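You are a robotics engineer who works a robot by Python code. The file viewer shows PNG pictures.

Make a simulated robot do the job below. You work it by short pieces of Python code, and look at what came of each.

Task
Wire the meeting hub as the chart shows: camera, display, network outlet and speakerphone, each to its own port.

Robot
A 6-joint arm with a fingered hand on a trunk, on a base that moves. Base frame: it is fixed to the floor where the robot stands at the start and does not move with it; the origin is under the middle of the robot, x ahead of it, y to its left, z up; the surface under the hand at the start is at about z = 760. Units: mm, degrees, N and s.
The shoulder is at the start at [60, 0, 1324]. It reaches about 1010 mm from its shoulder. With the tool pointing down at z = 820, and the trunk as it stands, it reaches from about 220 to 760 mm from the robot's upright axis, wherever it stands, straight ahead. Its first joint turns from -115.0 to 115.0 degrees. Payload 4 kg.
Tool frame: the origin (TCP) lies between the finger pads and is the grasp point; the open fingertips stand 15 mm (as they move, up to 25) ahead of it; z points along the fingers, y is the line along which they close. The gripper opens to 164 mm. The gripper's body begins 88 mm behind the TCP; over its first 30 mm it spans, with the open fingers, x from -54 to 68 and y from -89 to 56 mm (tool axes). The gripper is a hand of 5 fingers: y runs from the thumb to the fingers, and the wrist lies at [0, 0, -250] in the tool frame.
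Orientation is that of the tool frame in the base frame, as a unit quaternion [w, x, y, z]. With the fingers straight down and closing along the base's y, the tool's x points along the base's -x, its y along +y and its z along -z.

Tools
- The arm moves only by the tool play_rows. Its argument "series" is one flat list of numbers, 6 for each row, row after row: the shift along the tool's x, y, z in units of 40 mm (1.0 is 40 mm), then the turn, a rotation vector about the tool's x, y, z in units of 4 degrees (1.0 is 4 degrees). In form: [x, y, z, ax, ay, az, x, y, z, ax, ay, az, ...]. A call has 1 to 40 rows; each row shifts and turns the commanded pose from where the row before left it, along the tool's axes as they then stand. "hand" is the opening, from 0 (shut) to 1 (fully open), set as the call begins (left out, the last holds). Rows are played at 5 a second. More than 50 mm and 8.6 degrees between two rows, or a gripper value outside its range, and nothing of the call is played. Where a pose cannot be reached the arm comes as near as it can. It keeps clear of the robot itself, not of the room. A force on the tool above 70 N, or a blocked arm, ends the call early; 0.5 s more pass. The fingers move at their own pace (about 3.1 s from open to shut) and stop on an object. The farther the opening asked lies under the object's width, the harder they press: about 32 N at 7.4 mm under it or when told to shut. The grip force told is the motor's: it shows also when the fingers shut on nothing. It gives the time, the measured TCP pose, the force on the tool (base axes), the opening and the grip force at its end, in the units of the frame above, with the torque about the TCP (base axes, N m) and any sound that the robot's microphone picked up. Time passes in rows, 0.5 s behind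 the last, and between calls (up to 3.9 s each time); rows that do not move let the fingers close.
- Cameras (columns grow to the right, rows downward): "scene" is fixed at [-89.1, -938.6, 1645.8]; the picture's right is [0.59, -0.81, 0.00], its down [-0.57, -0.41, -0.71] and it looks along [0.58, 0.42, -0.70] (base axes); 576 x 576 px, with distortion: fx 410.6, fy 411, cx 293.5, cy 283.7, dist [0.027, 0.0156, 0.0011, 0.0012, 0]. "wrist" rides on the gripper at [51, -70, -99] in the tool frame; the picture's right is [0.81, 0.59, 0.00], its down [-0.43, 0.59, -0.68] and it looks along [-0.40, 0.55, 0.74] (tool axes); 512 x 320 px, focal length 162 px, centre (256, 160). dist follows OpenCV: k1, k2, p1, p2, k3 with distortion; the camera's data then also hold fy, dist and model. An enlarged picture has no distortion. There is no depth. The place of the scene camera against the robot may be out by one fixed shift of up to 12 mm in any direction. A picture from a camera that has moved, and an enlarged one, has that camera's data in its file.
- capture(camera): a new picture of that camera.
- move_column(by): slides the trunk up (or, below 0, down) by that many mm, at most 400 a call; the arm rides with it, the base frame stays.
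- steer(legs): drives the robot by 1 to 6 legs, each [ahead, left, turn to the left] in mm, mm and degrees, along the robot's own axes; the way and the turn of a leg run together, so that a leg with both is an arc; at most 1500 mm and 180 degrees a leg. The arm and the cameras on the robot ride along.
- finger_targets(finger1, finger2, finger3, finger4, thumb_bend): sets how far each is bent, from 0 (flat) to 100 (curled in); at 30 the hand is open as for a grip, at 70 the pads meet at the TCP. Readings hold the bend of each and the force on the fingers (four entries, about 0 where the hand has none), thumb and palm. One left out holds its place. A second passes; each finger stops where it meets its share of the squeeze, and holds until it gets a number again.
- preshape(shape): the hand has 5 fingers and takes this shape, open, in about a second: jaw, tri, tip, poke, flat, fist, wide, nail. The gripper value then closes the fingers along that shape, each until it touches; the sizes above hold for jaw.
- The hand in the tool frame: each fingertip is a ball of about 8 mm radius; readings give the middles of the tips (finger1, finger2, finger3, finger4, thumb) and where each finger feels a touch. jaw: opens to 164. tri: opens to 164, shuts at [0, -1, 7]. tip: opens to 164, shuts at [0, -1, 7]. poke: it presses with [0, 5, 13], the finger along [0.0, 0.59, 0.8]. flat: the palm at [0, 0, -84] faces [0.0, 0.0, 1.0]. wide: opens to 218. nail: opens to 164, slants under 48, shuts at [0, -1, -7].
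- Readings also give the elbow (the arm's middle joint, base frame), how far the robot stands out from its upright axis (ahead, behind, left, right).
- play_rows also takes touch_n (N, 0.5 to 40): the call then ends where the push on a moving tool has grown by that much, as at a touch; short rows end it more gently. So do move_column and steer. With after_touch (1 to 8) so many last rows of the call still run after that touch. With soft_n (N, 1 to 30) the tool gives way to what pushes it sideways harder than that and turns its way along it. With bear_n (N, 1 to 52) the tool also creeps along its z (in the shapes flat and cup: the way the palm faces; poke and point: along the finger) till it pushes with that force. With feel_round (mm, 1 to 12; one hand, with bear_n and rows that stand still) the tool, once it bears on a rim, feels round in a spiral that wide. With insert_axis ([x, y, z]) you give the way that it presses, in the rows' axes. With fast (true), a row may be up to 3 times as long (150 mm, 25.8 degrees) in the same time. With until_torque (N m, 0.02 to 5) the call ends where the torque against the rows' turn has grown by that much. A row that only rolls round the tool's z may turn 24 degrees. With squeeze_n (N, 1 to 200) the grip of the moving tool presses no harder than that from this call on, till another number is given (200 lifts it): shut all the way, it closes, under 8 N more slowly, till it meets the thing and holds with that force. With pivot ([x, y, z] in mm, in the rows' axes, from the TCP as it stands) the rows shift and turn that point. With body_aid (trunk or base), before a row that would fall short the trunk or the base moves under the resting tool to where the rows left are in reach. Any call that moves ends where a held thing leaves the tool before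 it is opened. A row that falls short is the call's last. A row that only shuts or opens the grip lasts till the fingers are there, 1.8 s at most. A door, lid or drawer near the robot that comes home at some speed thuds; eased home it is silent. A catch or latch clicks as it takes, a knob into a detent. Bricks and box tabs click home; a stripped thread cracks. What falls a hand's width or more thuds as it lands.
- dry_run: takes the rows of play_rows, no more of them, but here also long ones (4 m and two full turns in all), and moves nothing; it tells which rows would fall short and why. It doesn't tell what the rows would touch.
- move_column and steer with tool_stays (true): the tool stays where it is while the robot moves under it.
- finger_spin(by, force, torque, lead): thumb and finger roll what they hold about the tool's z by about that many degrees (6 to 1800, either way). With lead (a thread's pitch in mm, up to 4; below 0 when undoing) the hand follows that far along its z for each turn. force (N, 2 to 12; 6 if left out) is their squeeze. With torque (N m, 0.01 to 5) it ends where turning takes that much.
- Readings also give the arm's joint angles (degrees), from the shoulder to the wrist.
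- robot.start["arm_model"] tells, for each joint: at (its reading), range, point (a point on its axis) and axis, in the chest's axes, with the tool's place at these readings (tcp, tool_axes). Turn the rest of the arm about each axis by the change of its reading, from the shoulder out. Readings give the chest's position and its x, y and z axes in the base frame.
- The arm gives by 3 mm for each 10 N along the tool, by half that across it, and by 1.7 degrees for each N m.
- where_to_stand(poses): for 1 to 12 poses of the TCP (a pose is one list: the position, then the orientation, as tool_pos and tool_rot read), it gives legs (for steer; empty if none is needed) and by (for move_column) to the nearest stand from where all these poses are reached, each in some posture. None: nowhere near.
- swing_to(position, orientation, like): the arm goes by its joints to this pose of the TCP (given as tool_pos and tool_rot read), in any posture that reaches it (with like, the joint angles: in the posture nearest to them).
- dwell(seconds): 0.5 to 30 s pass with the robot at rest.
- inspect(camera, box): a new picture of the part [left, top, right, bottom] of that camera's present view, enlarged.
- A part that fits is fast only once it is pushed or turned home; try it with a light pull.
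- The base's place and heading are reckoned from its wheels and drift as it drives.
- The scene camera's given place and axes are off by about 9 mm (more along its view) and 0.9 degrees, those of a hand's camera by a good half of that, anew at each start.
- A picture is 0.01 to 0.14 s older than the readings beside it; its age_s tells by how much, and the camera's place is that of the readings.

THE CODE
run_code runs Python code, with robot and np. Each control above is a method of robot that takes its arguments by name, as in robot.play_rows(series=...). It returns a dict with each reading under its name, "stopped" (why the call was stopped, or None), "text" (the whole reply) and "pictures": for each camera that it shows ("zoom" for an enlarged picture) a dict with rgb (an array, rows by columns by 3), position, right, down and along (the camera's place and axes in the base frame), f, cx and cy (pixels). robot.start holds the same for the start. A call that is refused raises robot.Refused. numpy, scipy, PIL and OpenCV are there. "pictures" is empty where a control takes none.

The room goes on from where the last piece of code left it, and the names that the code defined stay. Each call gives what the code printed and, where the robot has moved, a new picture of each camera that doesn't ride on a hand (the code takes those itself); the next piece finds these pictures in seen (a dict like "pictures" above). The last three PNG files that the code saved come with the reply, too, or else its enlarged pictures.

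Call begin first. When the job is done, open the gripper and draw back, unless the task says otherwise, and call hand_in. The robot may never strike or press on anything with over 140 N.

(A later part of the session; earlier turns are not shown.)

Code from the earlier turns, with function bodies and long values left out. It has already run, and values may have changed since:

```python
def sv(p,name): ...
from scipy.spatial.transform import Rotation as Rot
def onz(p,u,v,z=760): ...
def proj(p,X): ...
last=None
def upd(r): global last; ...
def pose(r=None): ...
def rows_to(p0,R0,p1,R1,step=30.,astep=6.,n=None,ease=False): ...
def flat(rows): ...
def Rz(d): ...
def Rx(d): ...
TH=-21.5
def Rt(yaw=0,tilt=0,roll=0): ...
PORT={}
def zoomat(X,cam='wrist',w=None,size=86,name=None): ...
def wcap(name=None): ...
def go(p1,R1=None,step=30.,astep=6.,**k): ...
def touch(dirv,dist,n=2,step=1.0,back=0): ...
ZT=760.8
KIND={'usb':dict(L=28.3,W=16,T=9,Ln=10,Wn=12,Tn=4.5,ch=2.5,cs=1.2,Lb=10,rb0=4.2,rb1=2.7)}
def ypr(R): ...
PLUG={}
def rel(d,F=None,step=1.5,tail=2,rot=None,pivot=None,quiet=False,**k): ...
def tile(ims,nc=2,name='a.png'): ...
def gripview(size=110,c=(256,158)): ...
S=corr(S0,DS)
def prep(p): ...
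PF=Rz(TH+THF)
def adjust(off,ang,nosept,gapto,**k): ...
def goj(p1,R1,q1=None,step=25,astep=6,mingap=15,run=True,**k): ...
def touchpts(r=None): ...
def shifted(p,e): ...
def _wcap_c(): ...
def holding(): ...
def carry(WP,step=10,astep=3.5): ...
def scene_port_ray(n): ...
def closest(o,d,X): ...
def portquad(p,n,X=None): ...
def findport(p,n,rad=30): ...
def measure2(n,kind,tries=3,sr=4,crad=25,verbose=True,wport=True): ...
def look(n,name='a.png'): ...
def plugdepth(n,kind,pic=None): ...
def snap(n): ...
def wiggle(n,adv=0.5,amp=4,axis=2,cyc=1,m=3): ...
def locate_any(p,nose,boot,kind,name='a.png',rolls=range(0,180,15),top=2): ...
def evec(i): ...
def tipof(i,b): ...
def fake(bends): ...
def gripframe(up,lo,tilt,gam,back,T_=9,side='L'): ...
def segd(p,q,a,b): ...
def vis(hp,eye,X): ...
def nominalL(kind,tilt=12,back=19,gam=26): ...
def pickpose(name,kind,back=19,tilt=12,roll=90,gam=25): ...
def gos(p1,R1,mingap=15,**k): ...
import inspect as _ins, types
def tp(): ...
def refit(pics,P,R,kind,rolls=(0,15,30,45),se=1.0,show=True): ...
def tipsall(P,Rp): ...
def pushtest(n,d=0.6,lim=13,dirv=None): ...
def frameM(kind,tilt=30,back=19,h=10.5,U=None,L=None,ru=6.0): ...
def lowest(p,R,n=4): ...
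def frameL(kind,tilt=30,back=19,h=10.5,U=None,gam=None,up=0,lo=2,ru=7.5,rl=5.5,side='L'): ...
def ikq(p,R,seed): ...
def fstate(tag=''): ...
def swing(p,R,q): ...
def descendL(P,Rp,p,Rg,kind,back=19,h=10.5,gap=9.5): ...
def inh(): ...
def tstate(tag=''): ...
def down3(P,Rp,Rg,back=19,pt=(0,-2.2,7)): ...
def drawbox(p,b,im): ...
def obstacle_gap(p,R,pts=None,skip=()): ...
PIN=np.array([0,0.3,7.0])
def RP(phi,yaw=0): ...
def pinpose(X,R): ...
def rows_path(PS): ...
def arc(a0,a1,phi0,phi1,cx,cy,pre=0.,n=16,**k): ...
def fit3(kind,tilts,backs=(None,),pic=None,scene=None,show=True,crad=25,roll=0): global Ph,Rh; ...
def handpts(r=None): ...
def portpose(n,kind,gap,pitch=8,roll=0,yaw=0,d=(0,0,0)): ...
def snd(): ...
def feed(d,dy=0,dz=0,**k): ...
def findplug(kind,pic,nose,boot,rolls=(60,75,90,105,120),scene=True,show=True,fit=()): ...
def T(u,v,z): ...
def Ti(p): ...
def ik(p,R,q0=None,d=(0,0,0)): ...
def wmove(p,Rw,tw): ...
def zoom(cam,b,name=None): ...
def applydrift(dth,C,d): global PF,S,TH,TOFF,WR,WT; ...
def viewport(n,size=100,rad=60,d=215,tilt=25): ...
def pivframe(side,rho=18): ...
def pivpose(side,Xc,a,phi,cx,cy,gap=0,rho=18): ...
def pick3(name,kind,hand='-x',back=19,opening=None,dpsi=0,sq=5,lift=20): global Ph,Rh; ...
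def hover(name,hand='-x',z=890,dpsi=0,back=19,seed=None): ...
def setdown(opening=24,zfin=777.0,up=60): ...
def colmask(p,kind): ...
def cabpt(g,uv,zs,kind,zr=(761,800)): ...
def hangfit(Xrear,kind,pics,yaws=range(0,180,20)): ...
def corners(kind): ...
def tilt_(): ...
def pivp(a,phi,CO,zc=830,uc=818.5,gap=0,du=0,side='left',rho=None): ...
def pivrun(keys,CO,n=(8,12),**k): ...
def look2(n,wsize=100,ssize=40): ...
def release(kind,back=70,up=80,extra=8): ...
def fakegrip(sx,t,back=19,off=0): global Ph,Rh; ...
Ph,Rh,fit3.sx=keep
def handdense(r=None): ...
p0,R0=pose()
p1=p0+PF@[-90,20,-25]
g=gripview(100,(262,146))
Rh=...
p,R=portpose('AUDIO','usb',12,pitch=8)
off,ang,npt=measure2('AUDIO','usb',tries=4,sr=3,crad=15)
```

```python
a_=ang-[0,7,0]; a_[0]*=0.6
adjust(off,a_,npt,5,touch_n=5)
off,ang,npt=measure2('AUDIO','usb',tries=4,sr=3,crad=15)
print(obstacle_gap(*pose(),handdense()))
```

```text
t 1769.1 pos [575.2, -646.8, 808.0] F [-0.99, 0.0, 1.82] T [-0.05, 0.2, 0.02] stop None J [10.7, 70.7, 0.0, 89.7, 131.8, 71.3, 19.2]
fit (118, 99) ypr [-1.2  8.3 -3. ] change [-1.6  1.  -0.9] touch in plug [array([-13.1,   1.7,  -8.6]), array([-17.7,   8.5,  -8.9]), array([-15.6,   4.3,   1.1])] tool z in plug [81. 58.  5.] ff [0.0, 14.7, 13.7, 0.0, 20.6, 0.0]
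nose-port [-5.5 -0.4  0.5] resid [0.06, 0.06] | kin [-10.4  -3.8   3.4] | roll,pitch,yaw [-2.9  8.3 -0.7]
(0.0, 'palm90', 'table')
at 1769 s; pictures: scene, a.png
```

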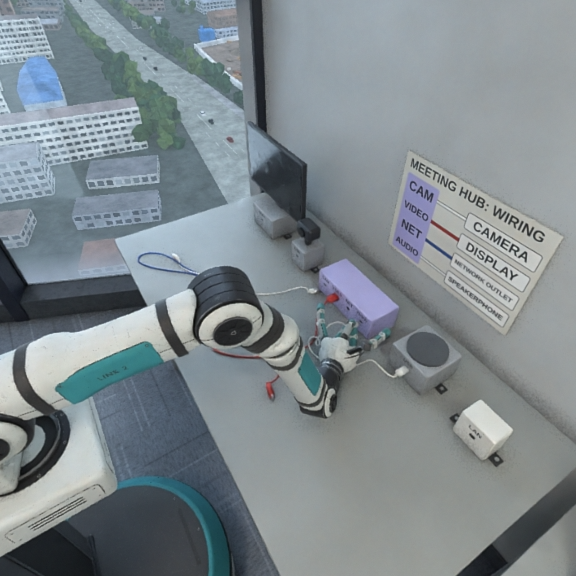

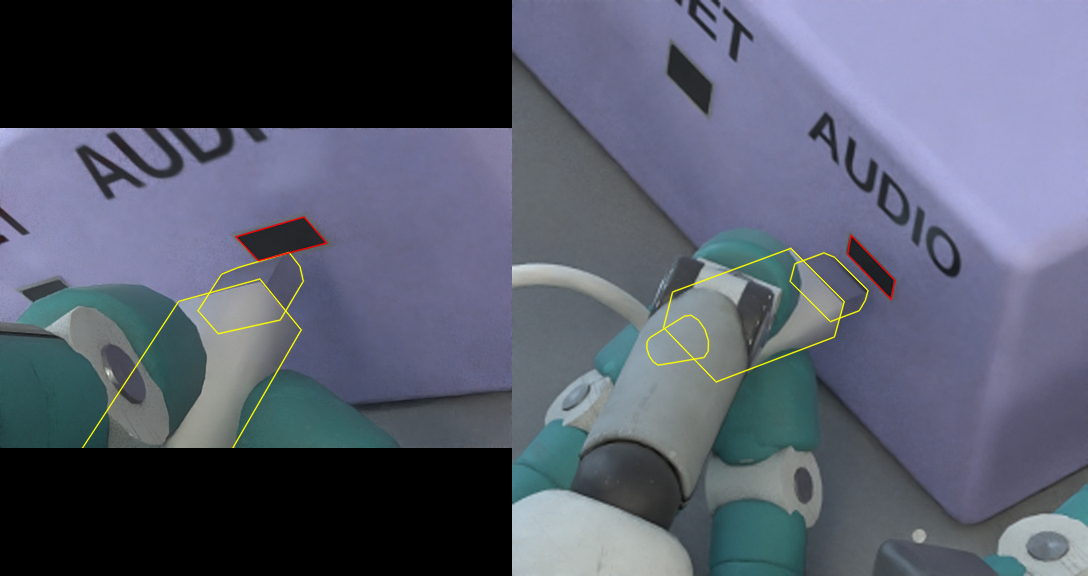

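```python
npt0=np.array([11.2,-0.5,23.3])+Rh[:,0]*9
hz=pose()[1][:,2]; ax=np.cross([0,0,1.],hz); ax/=np.linalg.norm(ax)
rel([2.5,0.4,-0.3],PF,rot=Rot.from_rotvec(ax*np.radians(1.5)).as_matrix(),pivot=npt0,step=1.5,tail=3)
print(np.degrees(np.arcsin(-pose()[1][2,2])),obstacle_gap(*pose(),handdense()))
feed.p0=pose()[0]
for i in range(8):
    F=feed(1)
    if np.linalg.norm(F)>4.5 or snd(): break
look2('AUDIO')
```

```text
t 1770.6 pos [578.7, -646.5, 808.1] F [-0.19, 0.03, -0.01] T [0.0, -0.04, 0.03] stop None J [10.5, 70.2, 0.0, 89.7, 131.6, 69.9, 19.5]
6.417654430109868 (1.9, 'palm90', 'table')
pos [ 0.3 -0.8  0.9] F [-0.4 -0.   0. ] Tq [0.02, 0.04, -0.02] ff [0.0, 14.3, 13.7, 0.0, 20.5, 0.0] th [0.7, -10.2, 5.9] []
pos [ 1.9  1.1 -0.8] F [ 0.1 -0.1  0. ] Tq [-0.01, 0.01, 0.0] ff [0.0, 14.4, 13.7, 0.0, 20.5, 0.0] th [0.7, -10.2, 5.9] []
pos [ 1.5  0.1 -0.7] F [-0.3 -0.6 -0.3] Tq [0.02, 0.06, 0.04] ff [0.0, 15.1, 14.1, 0.0, 20.6, 0.0] th [0.1, -9.3, 6.1] []
pos [ 2.1 -0.1 -0.9] F [-1.2  0.2  0.1] Tq [-0.05, 0.04, -0.01] ff [0.0, 14.3, 13.7, 0.0, 20.0, 0.0] th [-0.5, -9.9, 6.3] []
pos [ 2.1  0.3 -0.2] F [-1.7 -0.2  0.6] Tq [-0.06, 0.06, -0.02] ff [0.1, 14.5, 13.9, 0.0, 20.5, 0.0] th [-0.5, -9.9, 6.3] []
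pos [4.1 0.3 0. ] F [-3.   0.5  0.8] Tq [0.0, 0.05, 0.0] ff [0.0, 14.5, 13.9, 0.0, 21.1, 0.0] th [-0.5, -9.9, 6.3] []
pos [ 4.3 -0.2 -1.6] F [-4.2  0.2  1. ] Tq [-0.03, 0.08, 0.0] ff [0.0, 15.1, 13.9, 0.1, 21.2, 0.1] th [-0.2, -9.1, 5.6] []
pos [ 4.8 -0.1 -1.7] F [-6.3 -0.   1.2] Tq [-0.06, 0.06, -0.01] ff [0.0, 15.6, 14.2, 0.1, 21.8, 0.1] th [-0.2, -9.1, 5.6] []
at 1786 s; pictures: scene, a.png
```

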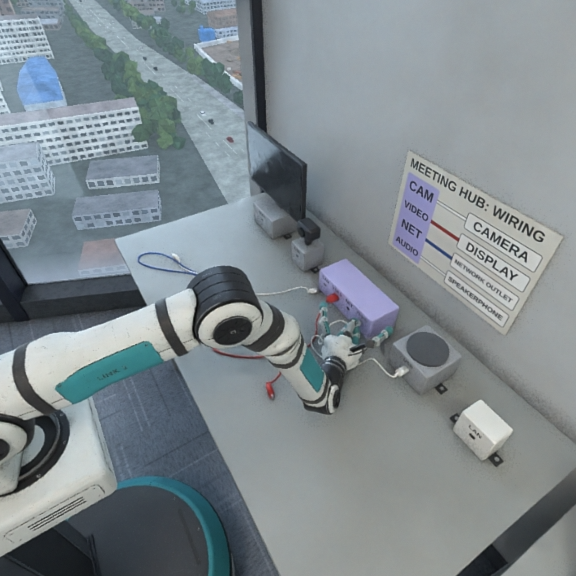

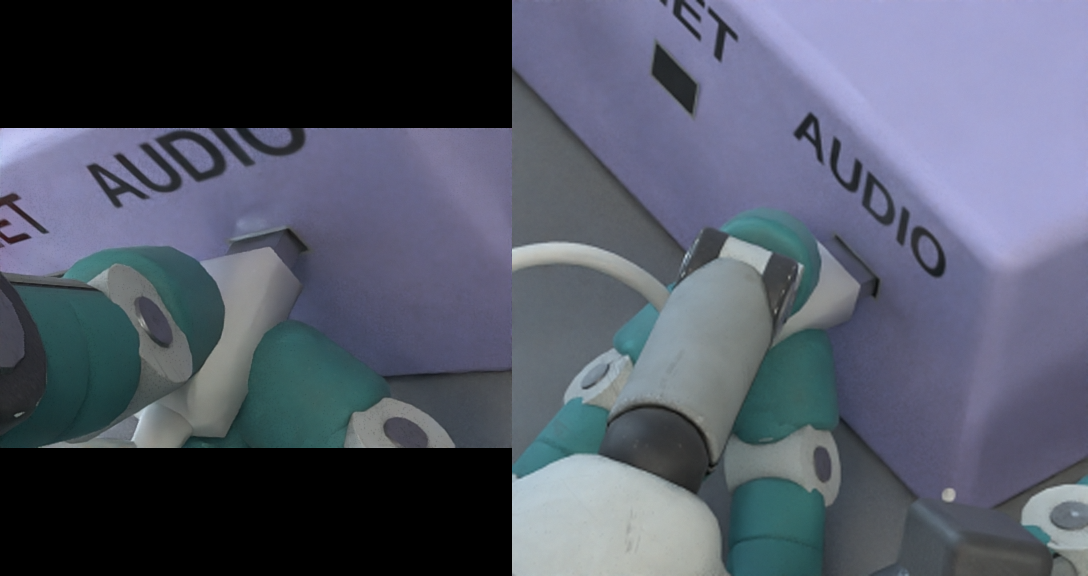

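```python
for i in range(8):
    F=feed(1)
    if np.linalg.norm(F)>13.5 or snd(): break
look2('AUDIO'); tstate()
```

```text
pos [ 5.8  0.9 -1.1] F [-8.   0.3  1.7] Tq [-0.06, 0.08, 0.01] ff [0.0, 15.9, 14.0, 0.0, 22.3, 0.0] th [-0.2, -9.1, 5.6] []
pos [ 6.4  0.7 -1.2] F [-9.2  1.   1.9] Tq [-0.06, 0.04, -0.06] ff [0.0, 15.9, 13.6, 0.0, 22.3, 0.0] th [-0.2, -9.1, 5.6] []
pos [ 7.5  0.1 -1. ] F [-11.3   0.3   2.6] Tq [-0.08, 0.07, 0.03] ff [0.0, 16.1, 13.9, 0.0, 23.0, 0.0] th [-0.2, -9.1, 5.6] []
pos [ 7.7  0.3 -1.1] F [-11.4   0.    2.9] Tq [-0.09, 0.12, -0.01] ff [0.0, 16.4, 13.9, 0.1, 23.0, 0.0] th [-0.2, -9.1, 5.6] []
pos [ 7.2  0.3 -1.4] F [-13.    0.4   2.9] Tq [-0.07, 0.12, -0.05] ff [0.0, 16.6, 14.0, 0.0, 23.4, 0.0] th [-0.2, -9.1, 5.6] []
pos [11.3  0.4 -2.7] F [-10.8   0.1   3.3] Tq [-0.1, 0.19, -0.08] ff [0.1, 16.0, 13.9, 0.0, 22.9, 0.0] th [-0.2, -9.1, 5.6] ['heard: snap']
 tip w 6.6 gf 20.2 b [27.0, 69.0, 69.0, 27.0, 68.0] F [0.1, 16.0, 13.9, 0.0, 22.9] tips [5.7, 8.1, 5.8] [-5.8, 9.5, 5.8] [-0.2, -9.1, 5.6] touch [None, [4.4, 3.8, 6.6], [-3.9, 5.2, 6.0], None, [-0.1, -6.1, 5.8]]
at 1797 s; pictures: scene, a.png
```

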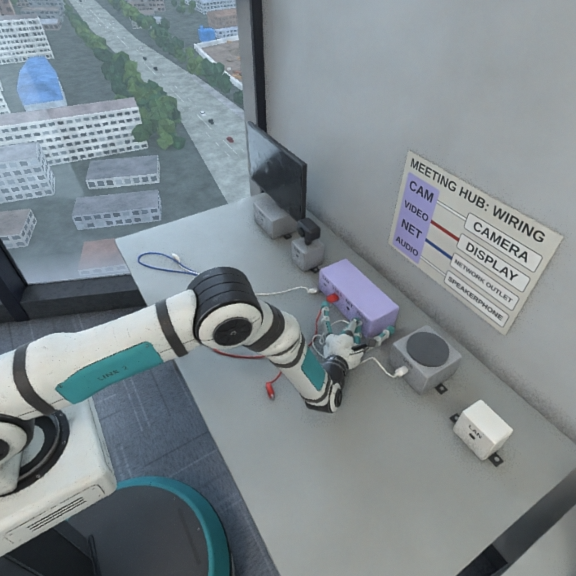

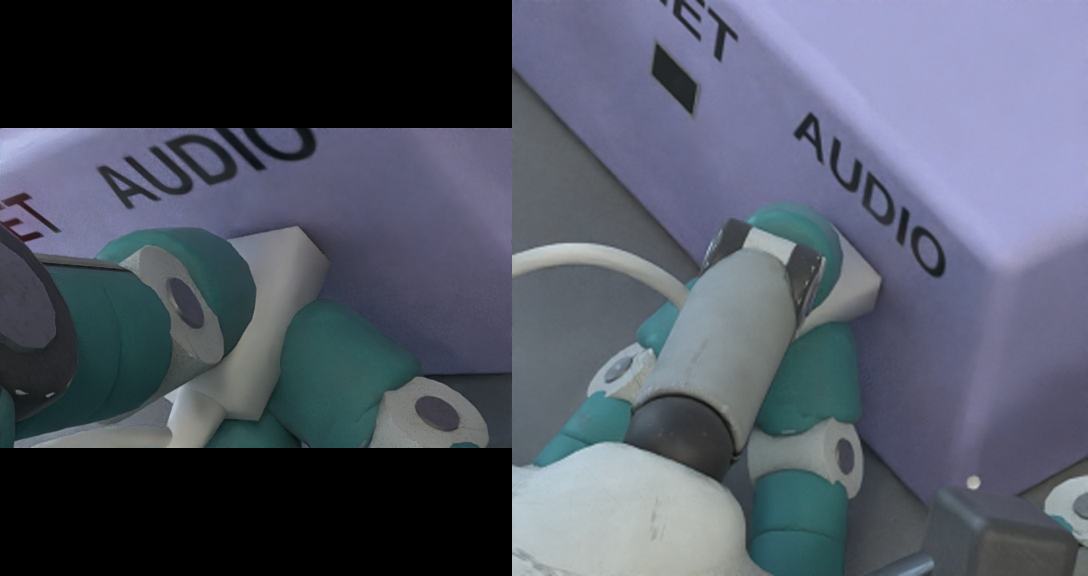

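```python
feed(1,0,0.3)
F=feed(-4,0,0.3); F=feed(-3,0,0)
for i in range(6):
    if F[0]>3: break
    F=feed(-1,0,0)
HPO=handdense({'bend':[0,65,65,0,65],'fingertips':[[113.9,-36.1,-12.1],[11.3,13.4,7.6],[-11,13.8,6.7],[-113.9,-36.1,-12.1],[-0.6,-18.3,7]]})
print(obstacle_gap(*pose(),HPO,skip=('table',)),obstacle_gap(*pose(),HPO))
look2('AUDIO')
```

```text
pos [10.8  0.9 -1.9] F [-11.2  -0.3   3.3] Tq [-0.06, 0.17, -0.06] ff [0.0, 15.9, 13.8, 0.0, 22.5, 0.1] th [-0.2, -9.1, 5.6] []
pos [10.5  0.1 -2.1] F [ 0.7 -0.5  1. ] Tq [-0.11, 0.13, 0.0] ff [0.0, 15.0, 12.9, 0.0, 19.9, 0.1] th [-0.2, -9.1, 5.6] []
pos [10.2  0.2 -1.7] F [ 7.8 -1.1 -1.4] Tq [-0.04, 0.16, 0.06] ff [0.1, 15.2, 12.5, 0.1, 18.5, 0.1] th [-0.2, -9.1, 5.6] []
(3.6, 'f1dip', 'spk') (-3.7, 'f2pip', 'table')
at 1805 s; pictures: scene, a.png
```

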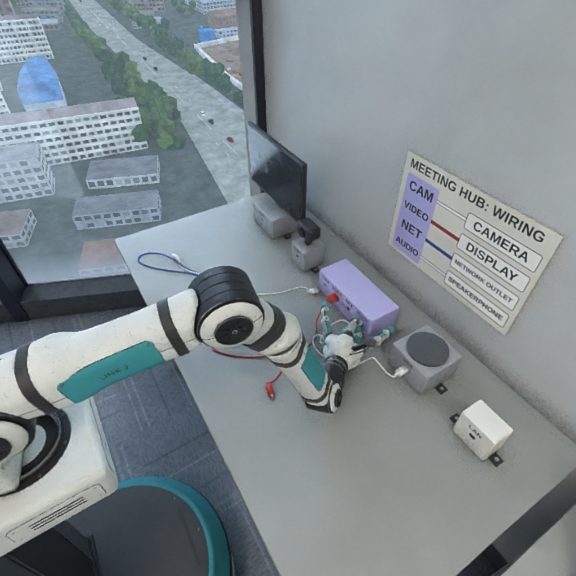

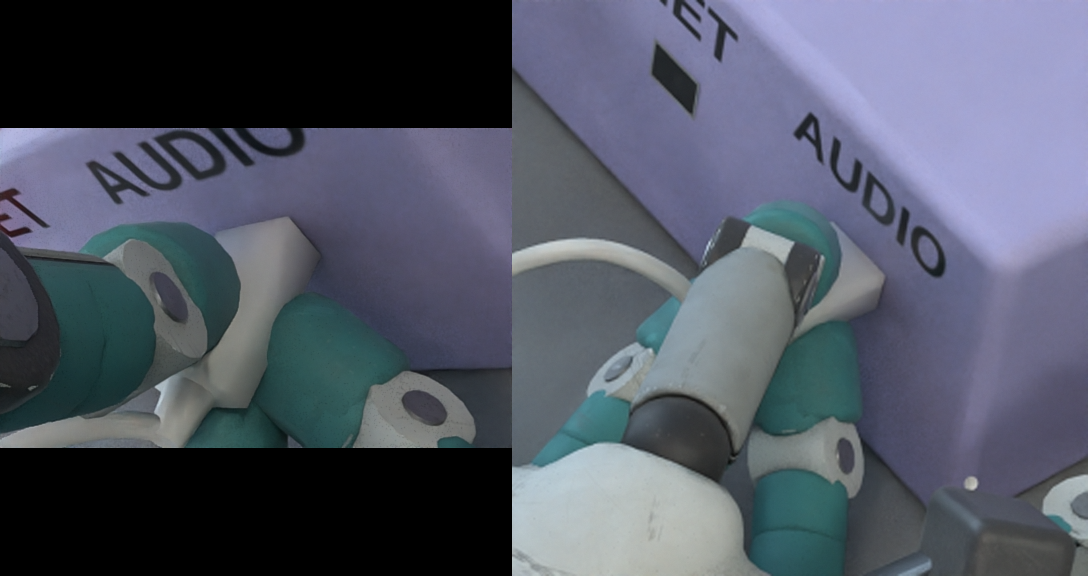

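```python
def release(kind,back=70,extra=7,lift=2.5):
    p0,R0=pose(); hz=R0[:,2]; ax=np.cross([0,0,1.],hz); ax/=np.linalg.norm(ax)
    R1=Rot.from_rotvec(ax*np.radians(lift)).as_matrix()@R0
    rows=[[0]*6]*1+rows_to(p0,R0,p0,R1,n=4)+[[0]*6]*3
    upd(robot.play_rows(series=flat(rows),hand=(KIND[kind]['T']+extra)/164,pivot=[float(x) for x in PIN])); tstate('open'); print(last['ft_force'],last['wrist_torque'])
    zt=pose()[1][:,2]
    rel(-zt*22,step=3,tail=1,touch_n=5)
    if last['stopped']: return
    rel(-zt*(back-22)+[0,0,8],step=6,tail=1,touch_n=5)
feed(3.2,-0.3,0.3)
release('usb')
sv(wcap(),'b.png')
sv(zoomat(PORT['AUDIO']-PF[:,0]*60,'scene',size=150),'a.png')
```

```text
pos [10.5 -0.2 -1.9] F [-0.3  1.   0.5] Tq [-0.07, 0.12, -0.09] ff [0.0, 14.5, 12.8, 0.0, 19.4, 0.1] th [-0.2, -9.1, 5.6] []
open tip w 15.4 gf 0.0 b [0.0, 66.0, 66.0, 0.0, 66.0] F [0.1, 0.1, 0.1, 0.0, 0.1] tips [9.2, 12.7, 6.8] [-9.2, 12.8, 6.9] [0.5, -16.5, 6.0] touch [None, None, None, None, None]
[0.0, 0.3, 0.8] [-0.02, -0.01, -0.01]
t 1812.4 pos [568.7, -653.5, 808.6] F [2.1, 1.7, 0.4] T [-0.09, 0.04, 0.25] stop None J [11.8, 68.3, 0.0, 91.3, 128.8, 67.6, 20.7]
t 1814.0 pos [553.8, -651.5, 814.6] F [2.9, 7.7, -0.7] T [-0.16, 0.05, 0.39] stop stopped in row 5: the force on the tool changed by as much as was asked; the commanded pose now lies on the row's line, as far along as the tool got J [13.1, 66.8, 0.0, 93.6, 125.9, 68.4, 20.6]
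at 1814 s; pictures: scene, b.png, a.png
```

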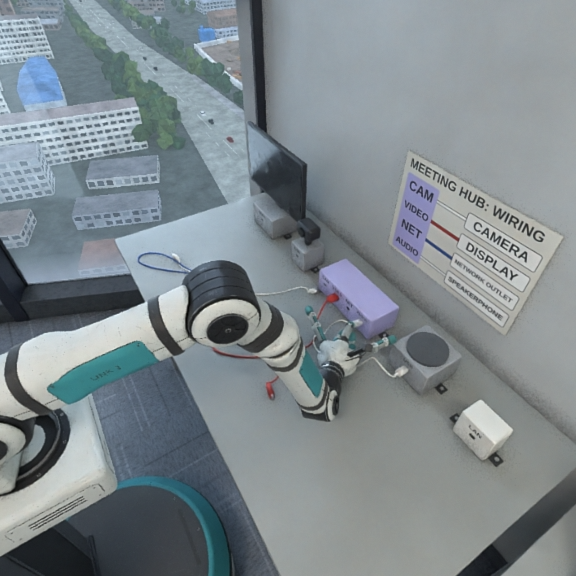

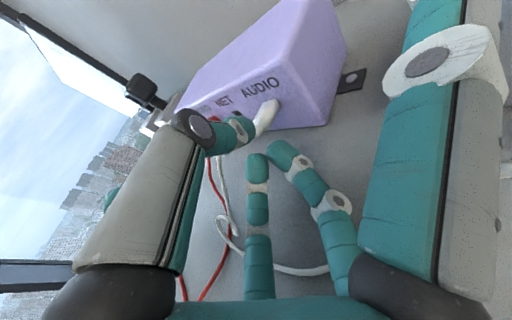

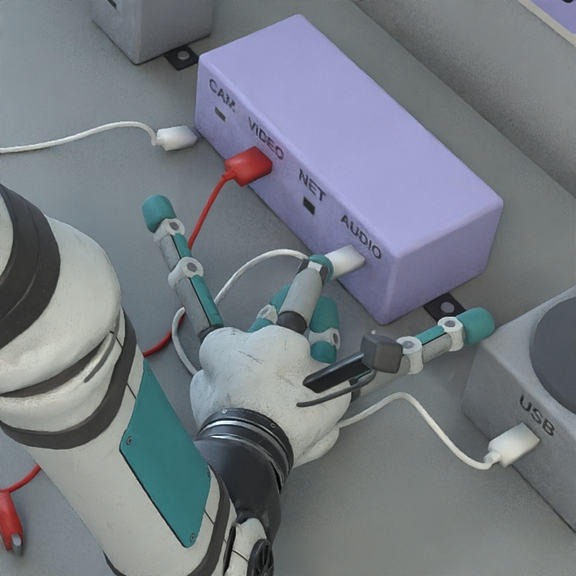

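```python
print(last['finger forces'],touchpts())
rel([-3,12,1],PF,step=3,tail=3)
print(obstacle_gap(*pose(),handdense(),skip=('table',)))
rel([-55,6,8],PF,step=6,tail=2,touch_n=5)
sv(wcap(),'b.png')
sv(zoomat(PORT['AUDIO']-PF[:,0]*60,'scene',size=150),'a.png')
```

```text
[7.7, 0.0, 0.1, 0.0, 0.1, 0.0] [[115.1, -33.6, -12.6], None, None, None, None]
t 1816.4 pos [555.5, -642.0, 815.7] F [0.09, -0.1, 0.15] T [0.02, 0.03, 0.0] stop None J [11.8, 66.1, 0.0, 95.1, 128.5, 68.6, 19.5]
(3.4, 'f1L0_0.25', 'spk')
t 1819.2 pos [505.2, -616.4, 823.7] F [-0.07, 0.27, 0.3] T [-0.02, -0.02, -0.03] stop None J [12.5, 61.8, 0.0, 106.4, 129.7, 73.2, 13.9]
at 1819 s; pictures: scene, b.png, a.png
```

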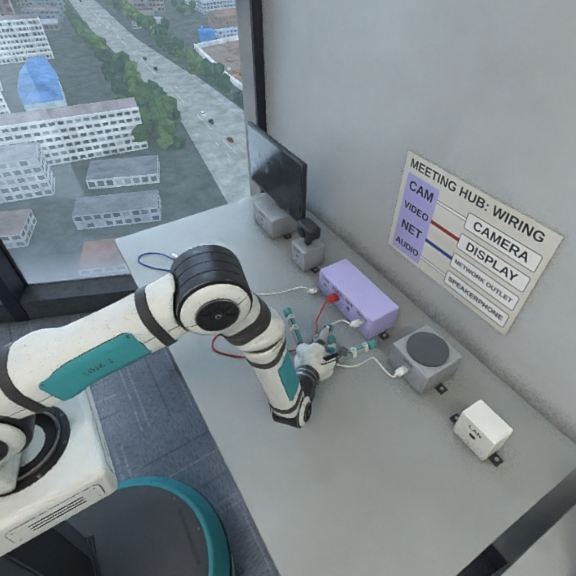

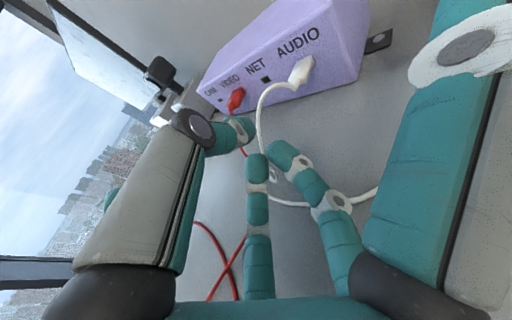

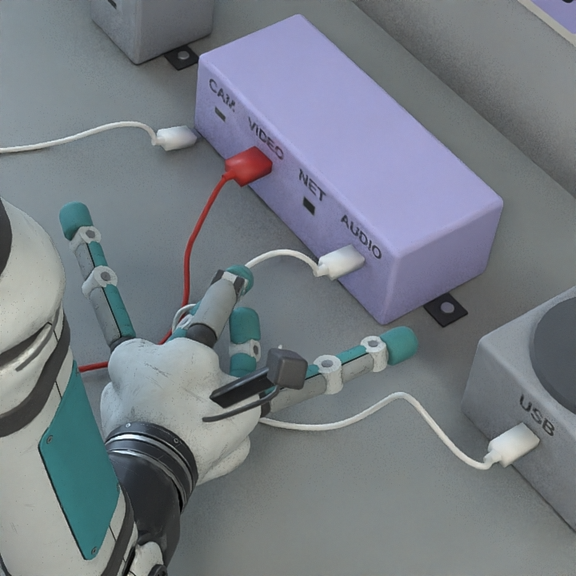

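```python
rel([-15,0,90],PF,step=10,tail=1,touch_n=5)
p=T(560,-400,1000); R=Rt(-90)
goj(p,R,q1=ikq(p,R,[0,30,0,100,0,50,0]))
sv(zoomat(T(620,-330,770),'scene',size=230),'a.png')
sv(zoomat(T(540,-20,770),'scene',size=150),'b.png')
```

```text
t 1823.4 pos [490.3, -610.8, 915.0] F [-0.1, -0.3, 0.5] T [-0.01, 0.01, 0.03] stop None J [13.0, 47.0, 0.0, 116.8, 128.0, 70.4, 17.7]
goj to [ -4.  18.   0. 105.  -0.  56.   4.] rows 28 gap (108.3, 'f2pip', 'table')
t 1830.4 pos [374.5, -578.3, 998.9] F [-0.1, -0.26, 0.09] T [-0.01, -0.02, -0.01] stop None J [-4.0, 18.1, 0.0, 106.0, -0.2, 55.7, 4.1]
   err [ 0.1 -0.9 -1.1]
at 1830 s; pictures: scene, a.png, b.png
```

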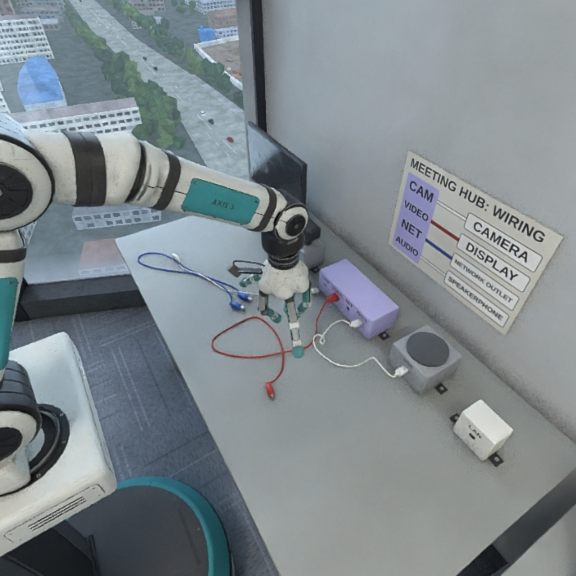

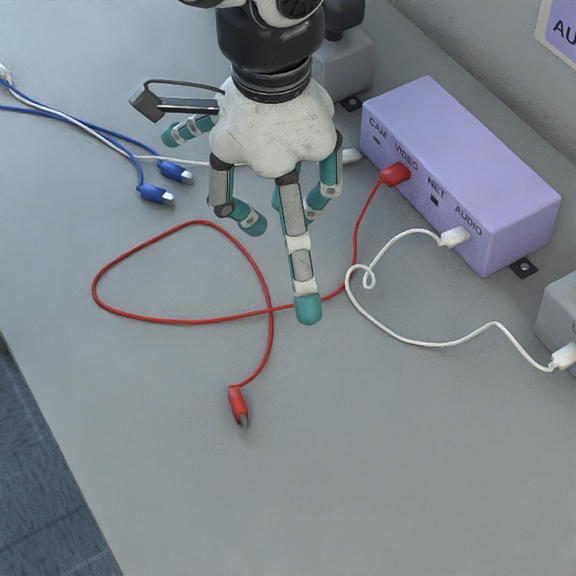

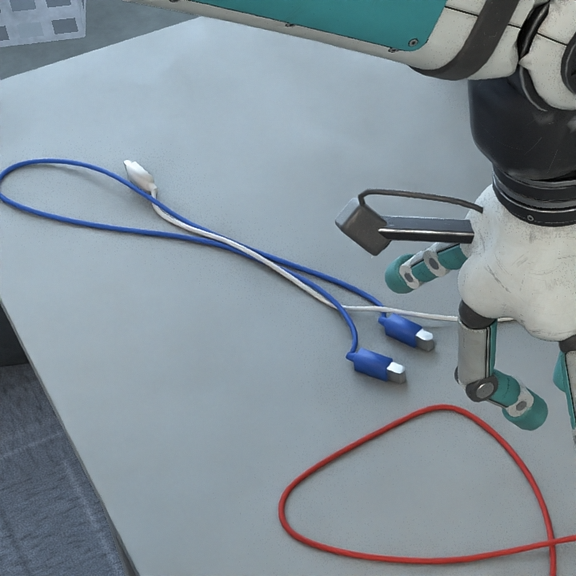

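```python
p=T(520,-20,930); R=Rt(-90)
goj(p,R,q1=ikq(p,R,[-40,30,0,90,0,50,40]))
w=wcap(); sv(w,'a.png')
A=[Ti(onz(S,*uv,764)) for uv in ((226,289),(200,276),(180,264))]; print(np.round(A))
z1=zoomat(T(*A[0]),'wrist',w=w,size=140); z2=zoomat(T(*A[1]),'wrist',w=w,size=140); z3=zoomat(T(*A[2]),'wrist',w=w,size=140)
tile([z1['rgb'],z2['rgb'],z3['rgb']],2,'b.png')
```

```text
goj to [-42.  41.   0.  81.  -0.  58.  42.] rows 17 gap (154.3, 'f3tip', 'table')
t 1834.4 pos [477.4, -208.8, 931.8] F [0.07, 0.22, -0.28] T [0.0, -0.01, 0.0] stop None J [-41.7, 39.9, 0.0, 82.4, 0.4, 57.2, 41.5]
   err [0.9 0.4 1.8]
[[567. -41. 764.]
 [522.  55. 764.]
 [490. 143. 764.]]
at 1834 s; pictures: scene, a.png, b.png
```

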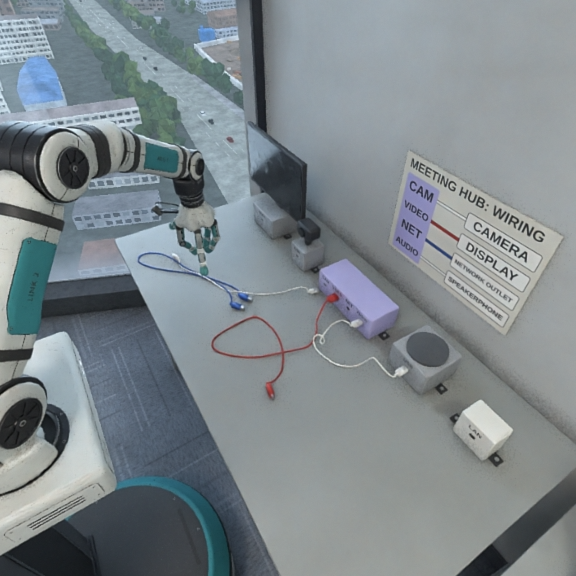

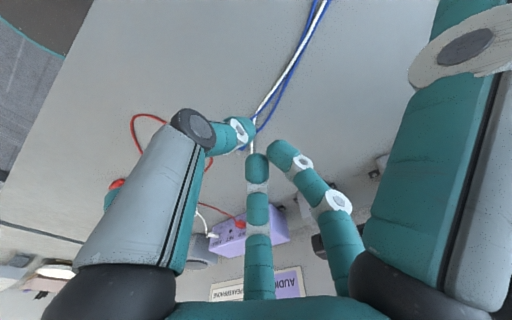

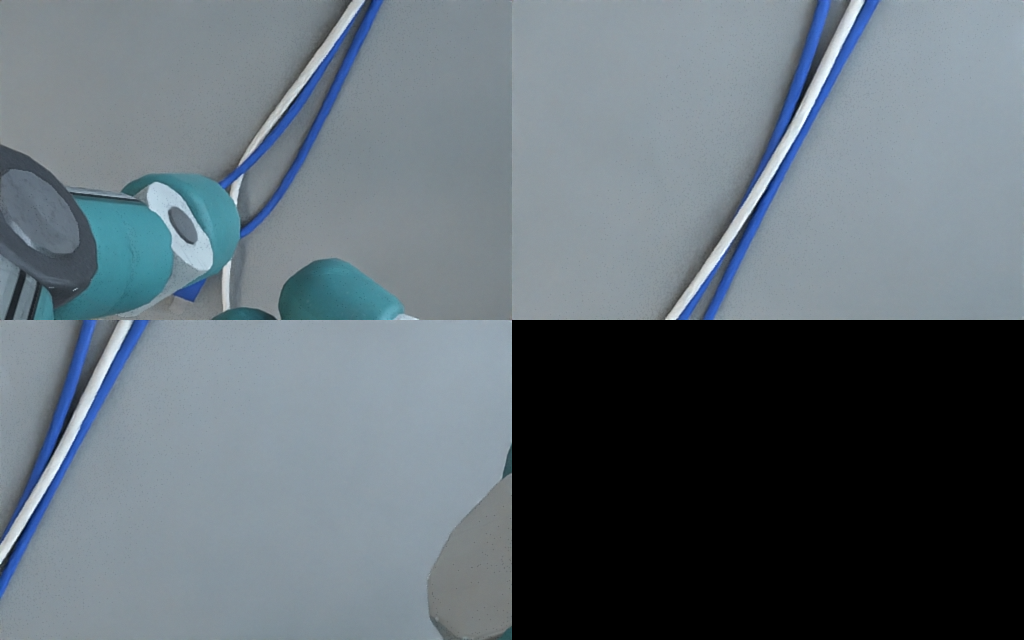

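```python
P,R=PLUG['b1']; print(Ti(P),ypr(R))
hover('b1','-x',z=880,seed=[-30,40,0,90,0,50,0])
w=wcap(); z_=zoomat(P+R@[-12,0,0]+Rz(TH)@[12,10,0],'wrist',w=w,size=130); sv(z_,'a.png')
print(proj(z_,P+R@[12.9,0,0]),proj(z_,P+R@[-37,0,0]))
```

```text
[ 569.9 -137.3  767.7] [-57.4  -0.2  91. ]
goj to [-32.  41.   0.  90.   0.  49.  -1.] rows 7 gap (104.3, 'f3tip', 'table')
t 1836.2 pos [476.1, -318.6, 879.9] F [0.25, -0.32, -0.43] T [0.02, 0.05, 0.01] stop None J [-31.8, 40.3, 0.0, 90.2, 0.2, 49.4, -1.5]
   err [-0.2 -0.6 -0.1]
[170.2 171.5] [291.1  82.3]
at 1836 s; pictures: scene, a.png
```

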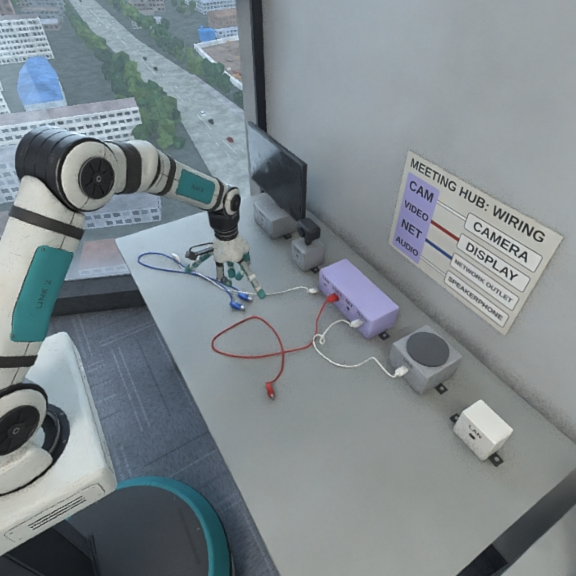

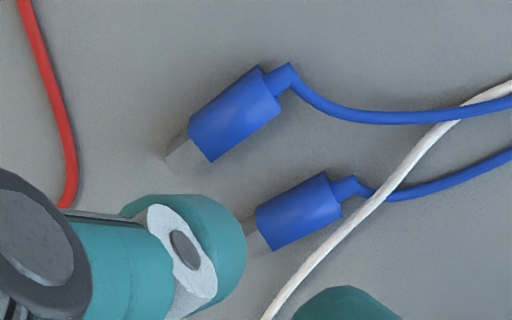

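```python
P1,R1=findplug('rj',z_,(170,165),(294,72),rolls=(75,90,105),scene=False,show=False); im1=findplug.ims[0]; PLUG['b1']=(P1,R1)
P2,R2=findplug('rj',z_,(232,246),(358,184),rolls=(0,75,90,105),scene=False,show=False); im2=findplug.ims[0]; PLUG['b2']=(P2,R2)
tile([im1,im2],2,'a.png')
Rp=Rz(TH+ypr(R1)[0])
print('b2 in b1 frame',[(Rp.T@(P2+R2@[x,0,0]-P1)).round(1) for x in (0,-28)])
print('cable',[(Rp.T@(onz(z_,*uv,765)-P1)).round(1) for uv in ((300,88),(320,103),(345,113),(400,118))])
```

```text
(58, 62) [ 566.2 -136.7  768.8] [-57.2  -0.3  89.6]
(58, 62) [ 566.  -136.7  769.3] [-57.1  -0.2  90.1]
(57, 63) [ 566.7 -136.7  767.3] [-57.2  -0.2  89.1]
=> (95, 92) [array([ 566.6, -136.7,  767.8])] [-57.    0.1  90.2] {}
(49, 50) [ 602.6 -116.8  766.4] [-63.4  -0.5   5.4]
(49, 50) [ 601.9 -116.8  767.2] [-63.9  -0.6  87.7]
(48, 50) [ 601.2 -117.   768.7] [-64.1  -1.4  88.3]
(46, 48) [ 600.9 -117.   768.9] [-63.4   0.2  89.9]
=> (72, 69) [array([ 601.8, -116.8,  767.6])] [-63.4  -0.4   6.5] {}
b2 in b1 frame [array([ 2.5, 40.4, -0.2]), array([-25.3,  43.6,  -0.4])]
cable [array([-35.6,   6.8,  -2.8]), array([-38.2,  14.7,  -2.8]), array([-43.1,  22.3,  -2.8]), array([-56.8,  34.7,  -2.8])]
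at 1836 s; pictures: a.png
```

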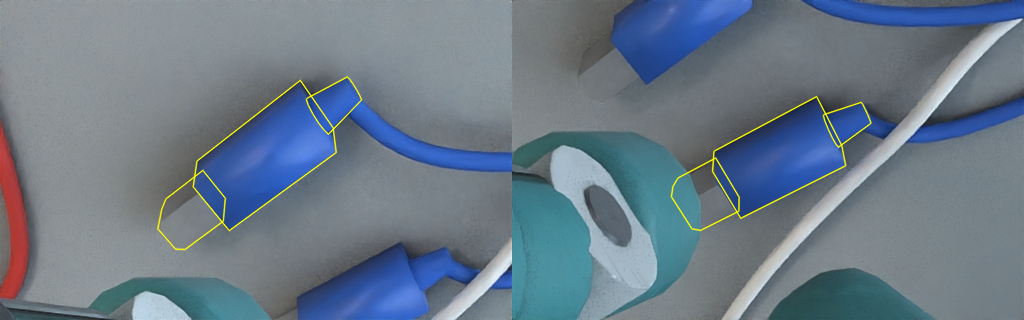

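```python
print([Ti(onz(z_,*uv,764)).round().tolist() for uv in ((512,85),(450,125),(390,185),(330,245),(270,315))])
print([Ti(onz(z_,*uv,764)).round().tolist() for uv in ((512,152),(450,180),(400,196),(360,188))])
pick3('b1','rj',hand='-x',back=14,opening=21)
fit3('rj',(-5,5),(14,),pic=gripview(100,(252,152)))
```

```text
[[557.0, -35.0, 764.0], [569.0, -53.0, 764.0], [589.0, -71.0, 764.0], [612.0, -92.0, 764.0], [645.0, -116.0, 764.0]]
[[579.0, -30.0, 764.0], [588.0, -50.0, 764.0], [594.0, -67.0, 764.0], [589.0, -82.0, 764.0]]
t 1846.0 pos [477.1, -322.2, 776.1] F [-0.8, 0.0, 1.0] T [-0.02, 0.0, -0.02] stop stopped in row 12: the force on the tool changed by as much as was asked; the commanded pose now lies on the row's line, as far along as the tool got J [-31.5, 51.4, 0.0, 88.2, 0.1, 40.5, -1.6]
[[-22.9  16.7   8.5]
 [ -1.1  17.3   8.4]
 [-12.4 -16.7   9.2]] [0.0, 0.2, 0.5, 0.0, 0.0, 0.0] [None, None, [-9.5, 14.2, 15.5], None, None]
closed tip w 12.1 gf 4.8 b [22.0, 68.0, 68.0, 23.0, 67.0] F [0.1, 2.6, 2.2, 0.0, 4.5] tips [8.4, 10.9, 6.2] [-8.1, 11.5, 5.7] [-0.3, -15.1, 6.6] touch [None, [6.7, 5.1, 6.4], [-7.3, 5.7, 6.4], None, [0.2, -7.9, 6.1]]
lifted tip w 12.0 gf 4.7 b [22.0, 68.0, 68.0, 24.0, 67.0] F [0.1, 2.7, 2.4, 0.0, 4.9] tips [8.2, 9.6, 5.9] [-8.1, 11.5, 5.7] [-0.3, -15.1, 6.6] touch [None, [8.1, 4.8, 7.0], [-8.1, 3.7, 6.0], None, [0.8, -8.1, 6.0]]
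[(86, 96), (85, 97)] tilt -0.3 ny 1.0 zt [-0.02, -1.0, 0.02] pinch in plug [-15.    0.7  -0. ] Ph [-15.   -1.5   7.6]
at 1852 s; pictures: scene, a.png
```

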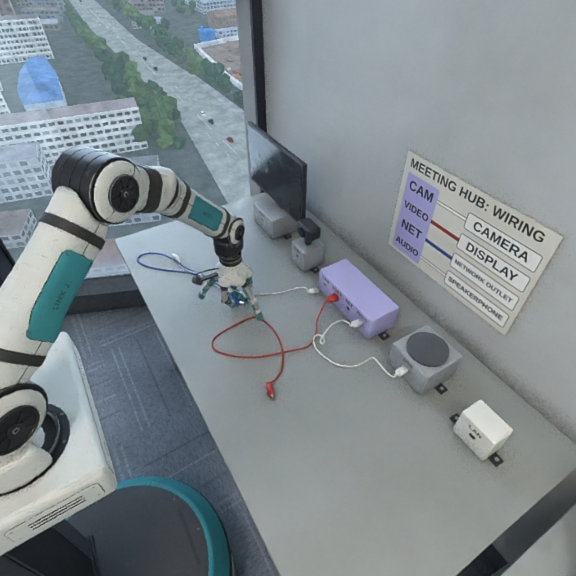

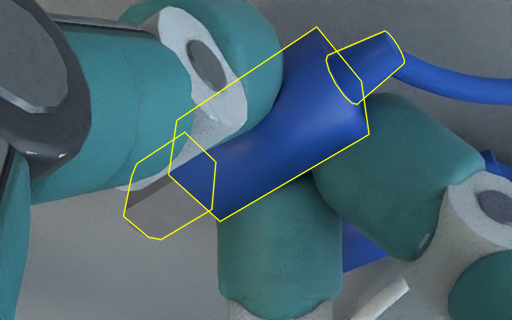

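```python
p0,R0=pose()
go(p0+[0,0,45],R0,step=10,quiet=True)
go(T(655,-62,835),Rt(-42),step=10,quiet=True)
go(T(657,-64,795),Rt(-42),step=8,quiet=True,tail=2)
p0,R0=pose(); Pe=p0+R0@Ph; Re=R0@Rh; Pe[2]=ZT+7; PLUG['b1']=(Pe,Re)
setdown(opening=24,zfin=776.0,up=100)
w=wcap(); z_=zoomat(T(610,-50,765),'wrist',w=w,size=180); sv(z_,'a.png')
sv(zoomat(T(540,30,770),'scene',size=130),'b.png')
```

```text
[656.4 -62.7 776.7] [-0.6, -0.4, -0.2] [None, [6.8, 5.8, 6.7], [-7.5, 5.6, 6.2], None, [-0.2, -8.3, 6.4]]
at 1867 s; pictures: scene, a.png, b.png
```

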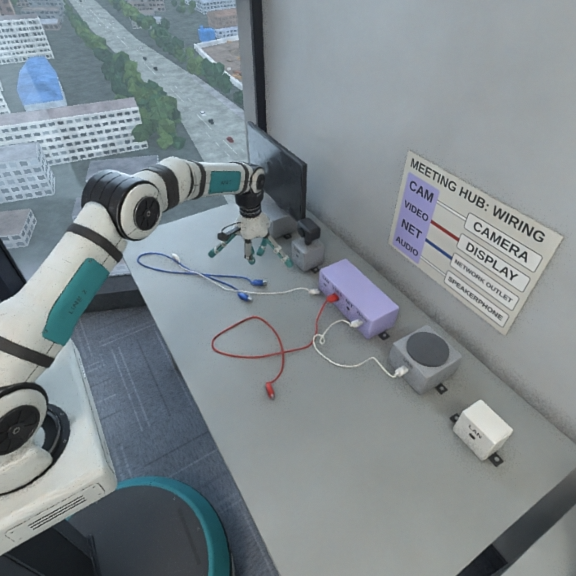

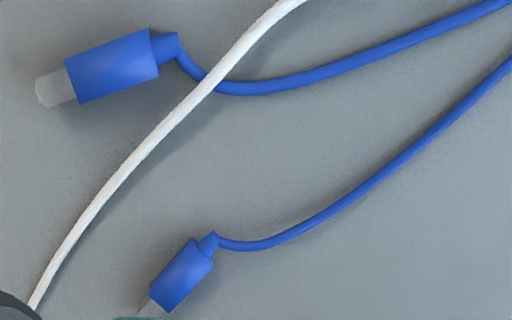

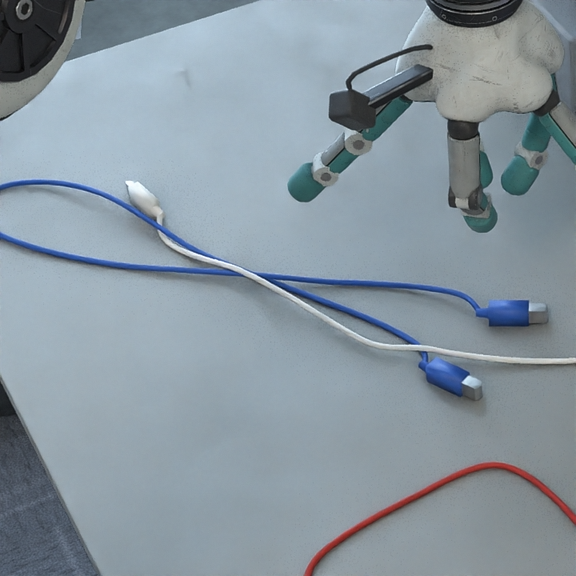

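```python
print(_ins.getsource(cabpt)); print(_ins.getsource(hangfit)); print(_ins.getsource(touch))
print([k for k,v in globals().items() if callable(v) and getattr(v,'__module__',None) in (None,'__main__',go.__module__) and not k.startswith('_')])
p=T(520,-20,930); go(p,Rt(-60),step=25,quiet=True)
upd(robot.steer(legs=[[0,200,0]])); print([l for l in last['text'].split('\n') if 'heading' in l or 'chest pos' in l])
p=T(490,150,900); R=Rt(-90)
goj(p,R,q1=ikq(p,R,[-40,30,0,90,0,50,40]))
w=wcap(); z_=zoomat(T(470,165,765),'wrist',w=w,size=190); sv(z_,'a.png'); sv(w,'b.png')
```

```text
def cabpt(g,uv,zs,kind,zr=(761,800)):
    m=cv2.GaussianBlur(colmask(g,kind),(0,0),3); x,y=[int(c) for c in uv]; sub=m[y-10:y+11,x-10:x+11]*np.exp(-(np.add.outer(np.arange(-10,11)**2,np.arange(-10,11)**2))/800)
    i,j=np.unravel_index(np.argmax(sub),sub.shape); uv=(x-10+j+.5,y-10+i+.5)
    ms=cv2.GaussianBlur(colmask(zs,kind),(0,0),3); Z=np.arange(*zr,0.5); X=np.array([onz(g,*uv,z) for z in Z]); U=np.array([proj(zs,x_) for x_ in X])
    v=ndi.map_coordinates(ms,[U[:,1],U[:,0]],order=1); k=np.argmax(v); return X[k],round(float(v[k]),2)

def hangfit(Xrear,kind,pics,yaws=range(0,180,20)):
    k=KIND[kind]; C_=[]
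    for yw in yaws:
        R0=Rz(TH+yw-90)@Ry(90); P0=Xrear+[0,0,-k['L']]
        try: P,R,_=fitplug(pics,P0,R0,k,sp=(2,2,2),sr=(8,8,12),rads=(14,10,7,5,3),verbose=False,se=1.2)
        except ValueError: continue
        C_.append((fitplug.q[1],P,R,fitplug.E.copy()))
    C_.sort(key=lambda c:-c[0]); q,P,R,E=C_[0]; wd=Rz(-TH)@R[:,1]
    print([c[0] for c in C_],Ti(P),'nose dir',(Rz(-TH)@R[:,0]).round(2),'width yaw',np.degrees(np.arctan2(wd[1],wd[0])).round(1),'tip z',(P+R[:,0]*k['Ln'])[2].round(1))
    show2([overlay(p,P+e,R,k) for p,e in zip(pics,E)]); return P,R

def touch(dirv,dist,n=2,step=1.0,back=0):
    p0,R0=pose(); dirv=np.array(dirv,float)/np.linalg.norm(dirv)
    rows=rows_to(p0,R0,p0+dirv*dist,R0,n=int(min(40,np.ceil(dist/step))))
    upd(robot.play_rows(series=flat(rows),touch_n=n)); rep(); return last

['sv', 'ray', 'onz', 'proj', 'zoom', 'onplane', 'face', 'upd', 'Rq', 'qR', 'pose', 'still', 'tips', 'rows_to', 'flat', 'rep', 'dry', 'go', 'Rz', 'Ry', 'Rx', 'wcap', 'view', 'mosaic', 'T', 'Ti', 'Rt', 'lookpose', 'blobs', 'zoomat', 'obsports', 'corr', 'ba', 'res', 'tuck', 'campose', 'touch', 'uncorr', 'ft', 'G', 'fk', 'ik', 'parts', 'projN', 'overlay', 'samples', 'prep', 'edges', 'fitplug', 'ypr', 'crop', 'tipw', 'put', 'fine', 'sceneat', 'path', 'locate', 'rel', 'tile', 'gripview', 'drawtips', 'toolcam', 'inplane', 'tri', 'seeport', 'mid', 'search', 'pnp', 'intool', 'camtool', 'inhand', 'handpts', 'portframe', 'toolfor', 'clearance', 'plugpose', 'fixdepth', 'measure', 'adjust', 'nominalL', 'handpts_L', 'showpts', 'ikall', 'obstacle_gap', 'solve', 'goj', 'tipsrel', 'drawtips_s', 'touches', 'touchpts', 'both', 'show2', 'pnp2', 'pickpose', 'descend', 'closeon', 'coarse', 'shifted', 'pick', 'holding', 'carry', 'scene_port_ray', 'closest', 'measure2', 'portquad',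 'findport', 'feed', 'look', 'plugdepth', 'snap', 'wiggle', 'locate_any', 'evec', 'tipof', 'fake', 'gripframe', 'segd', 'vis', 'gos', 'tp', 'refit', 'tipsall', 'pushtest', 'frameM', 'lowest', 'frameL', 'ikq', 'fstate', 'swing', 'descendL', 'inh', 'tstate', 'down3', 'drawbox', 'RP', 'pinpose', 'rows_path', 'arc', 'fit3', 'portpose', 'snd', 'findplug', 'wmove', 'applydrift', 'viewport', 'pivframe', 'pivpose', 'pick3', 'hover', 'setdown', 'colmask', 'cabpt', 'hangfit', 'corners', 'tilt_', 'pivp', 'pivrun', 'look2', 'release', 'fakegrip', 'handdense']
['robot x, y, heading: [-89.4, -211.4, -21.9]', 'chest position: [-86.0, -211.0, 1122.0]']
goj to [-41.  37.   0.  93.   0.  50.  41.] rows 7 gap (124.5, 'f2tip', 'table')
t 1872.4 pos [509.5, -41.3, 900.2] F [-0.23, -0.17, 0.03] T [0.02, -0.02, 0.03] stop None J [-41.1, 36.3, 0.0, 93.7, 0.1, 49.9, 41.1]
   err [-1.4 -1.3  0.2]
at 1872 s; pictures: scene, a.png, b.png
```

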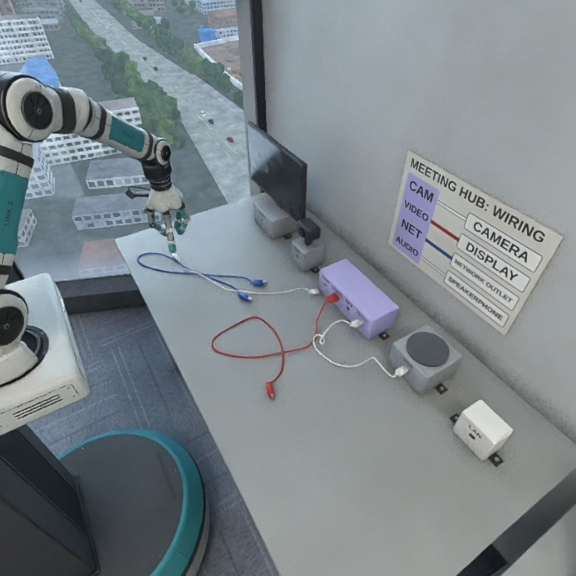

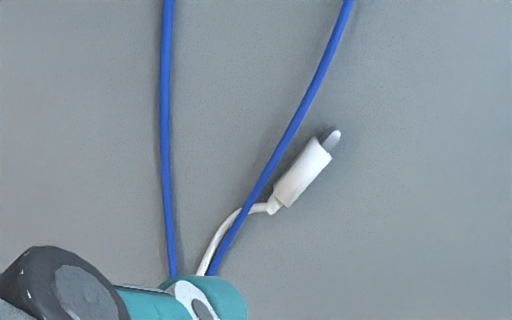

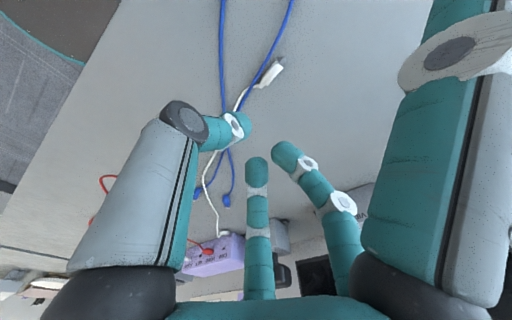

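```python
P,R=findplug('usb',z_,(338,133),(270,210),rolls=(75,90,105),scene=False,show=False); PLUG['w1a']=(P,R)
print([Ti(onz(z_,*uv,764)).round().tolist() for uv in ((347,3),(325,65),(295,122),(270,168),(247,207),(215,265))])
print([Ti(onz(z_,*uv,764)).round().tolist() for uv in ((168,3),(164,100),(167,200),(173,270))])
print([Ti(onz(S,*uv,764)).round().tolist() for uv in ((160,253),(148,253),(139,258),(143,265),(160,269))])
```

```text
(36, 39) [482.6 192.9 768.5] [102.4   0.7  85.9]
(30, 41) [480.2 192.2 768.8] [100.6   5.  112.9]
(25, 37) [483.2 192.8 770.1] [102.9   1.2  76.7]
=> (105, 101) [array([482.1, 192.9, 768.8])] [102.1   0.9  89.6] {}
[[446.0, 226.0, 764.0], [458.0, 209.0, 764.0], [467.0, 188.0, 764.0], [476.0, 168.0, 764.0], [483.0, 148.0, 764.0], [497.0, 115.0, 764.0]]
[[405.0, 170.0, 764.0], [426.0, 146.0, 764.0], [457.0, 118.0, 764.0], [485.0, 94.0, 764.0]]
[[453.0, 231.0, 764.0], [419.0, 252.0, 764.0], [386.0, 242.0, 764.0], [386.0, 201.0, 764.0], [426.0, 153.0, 764.0]]
at 1872 s; pictures: 1868_zoom.png
```

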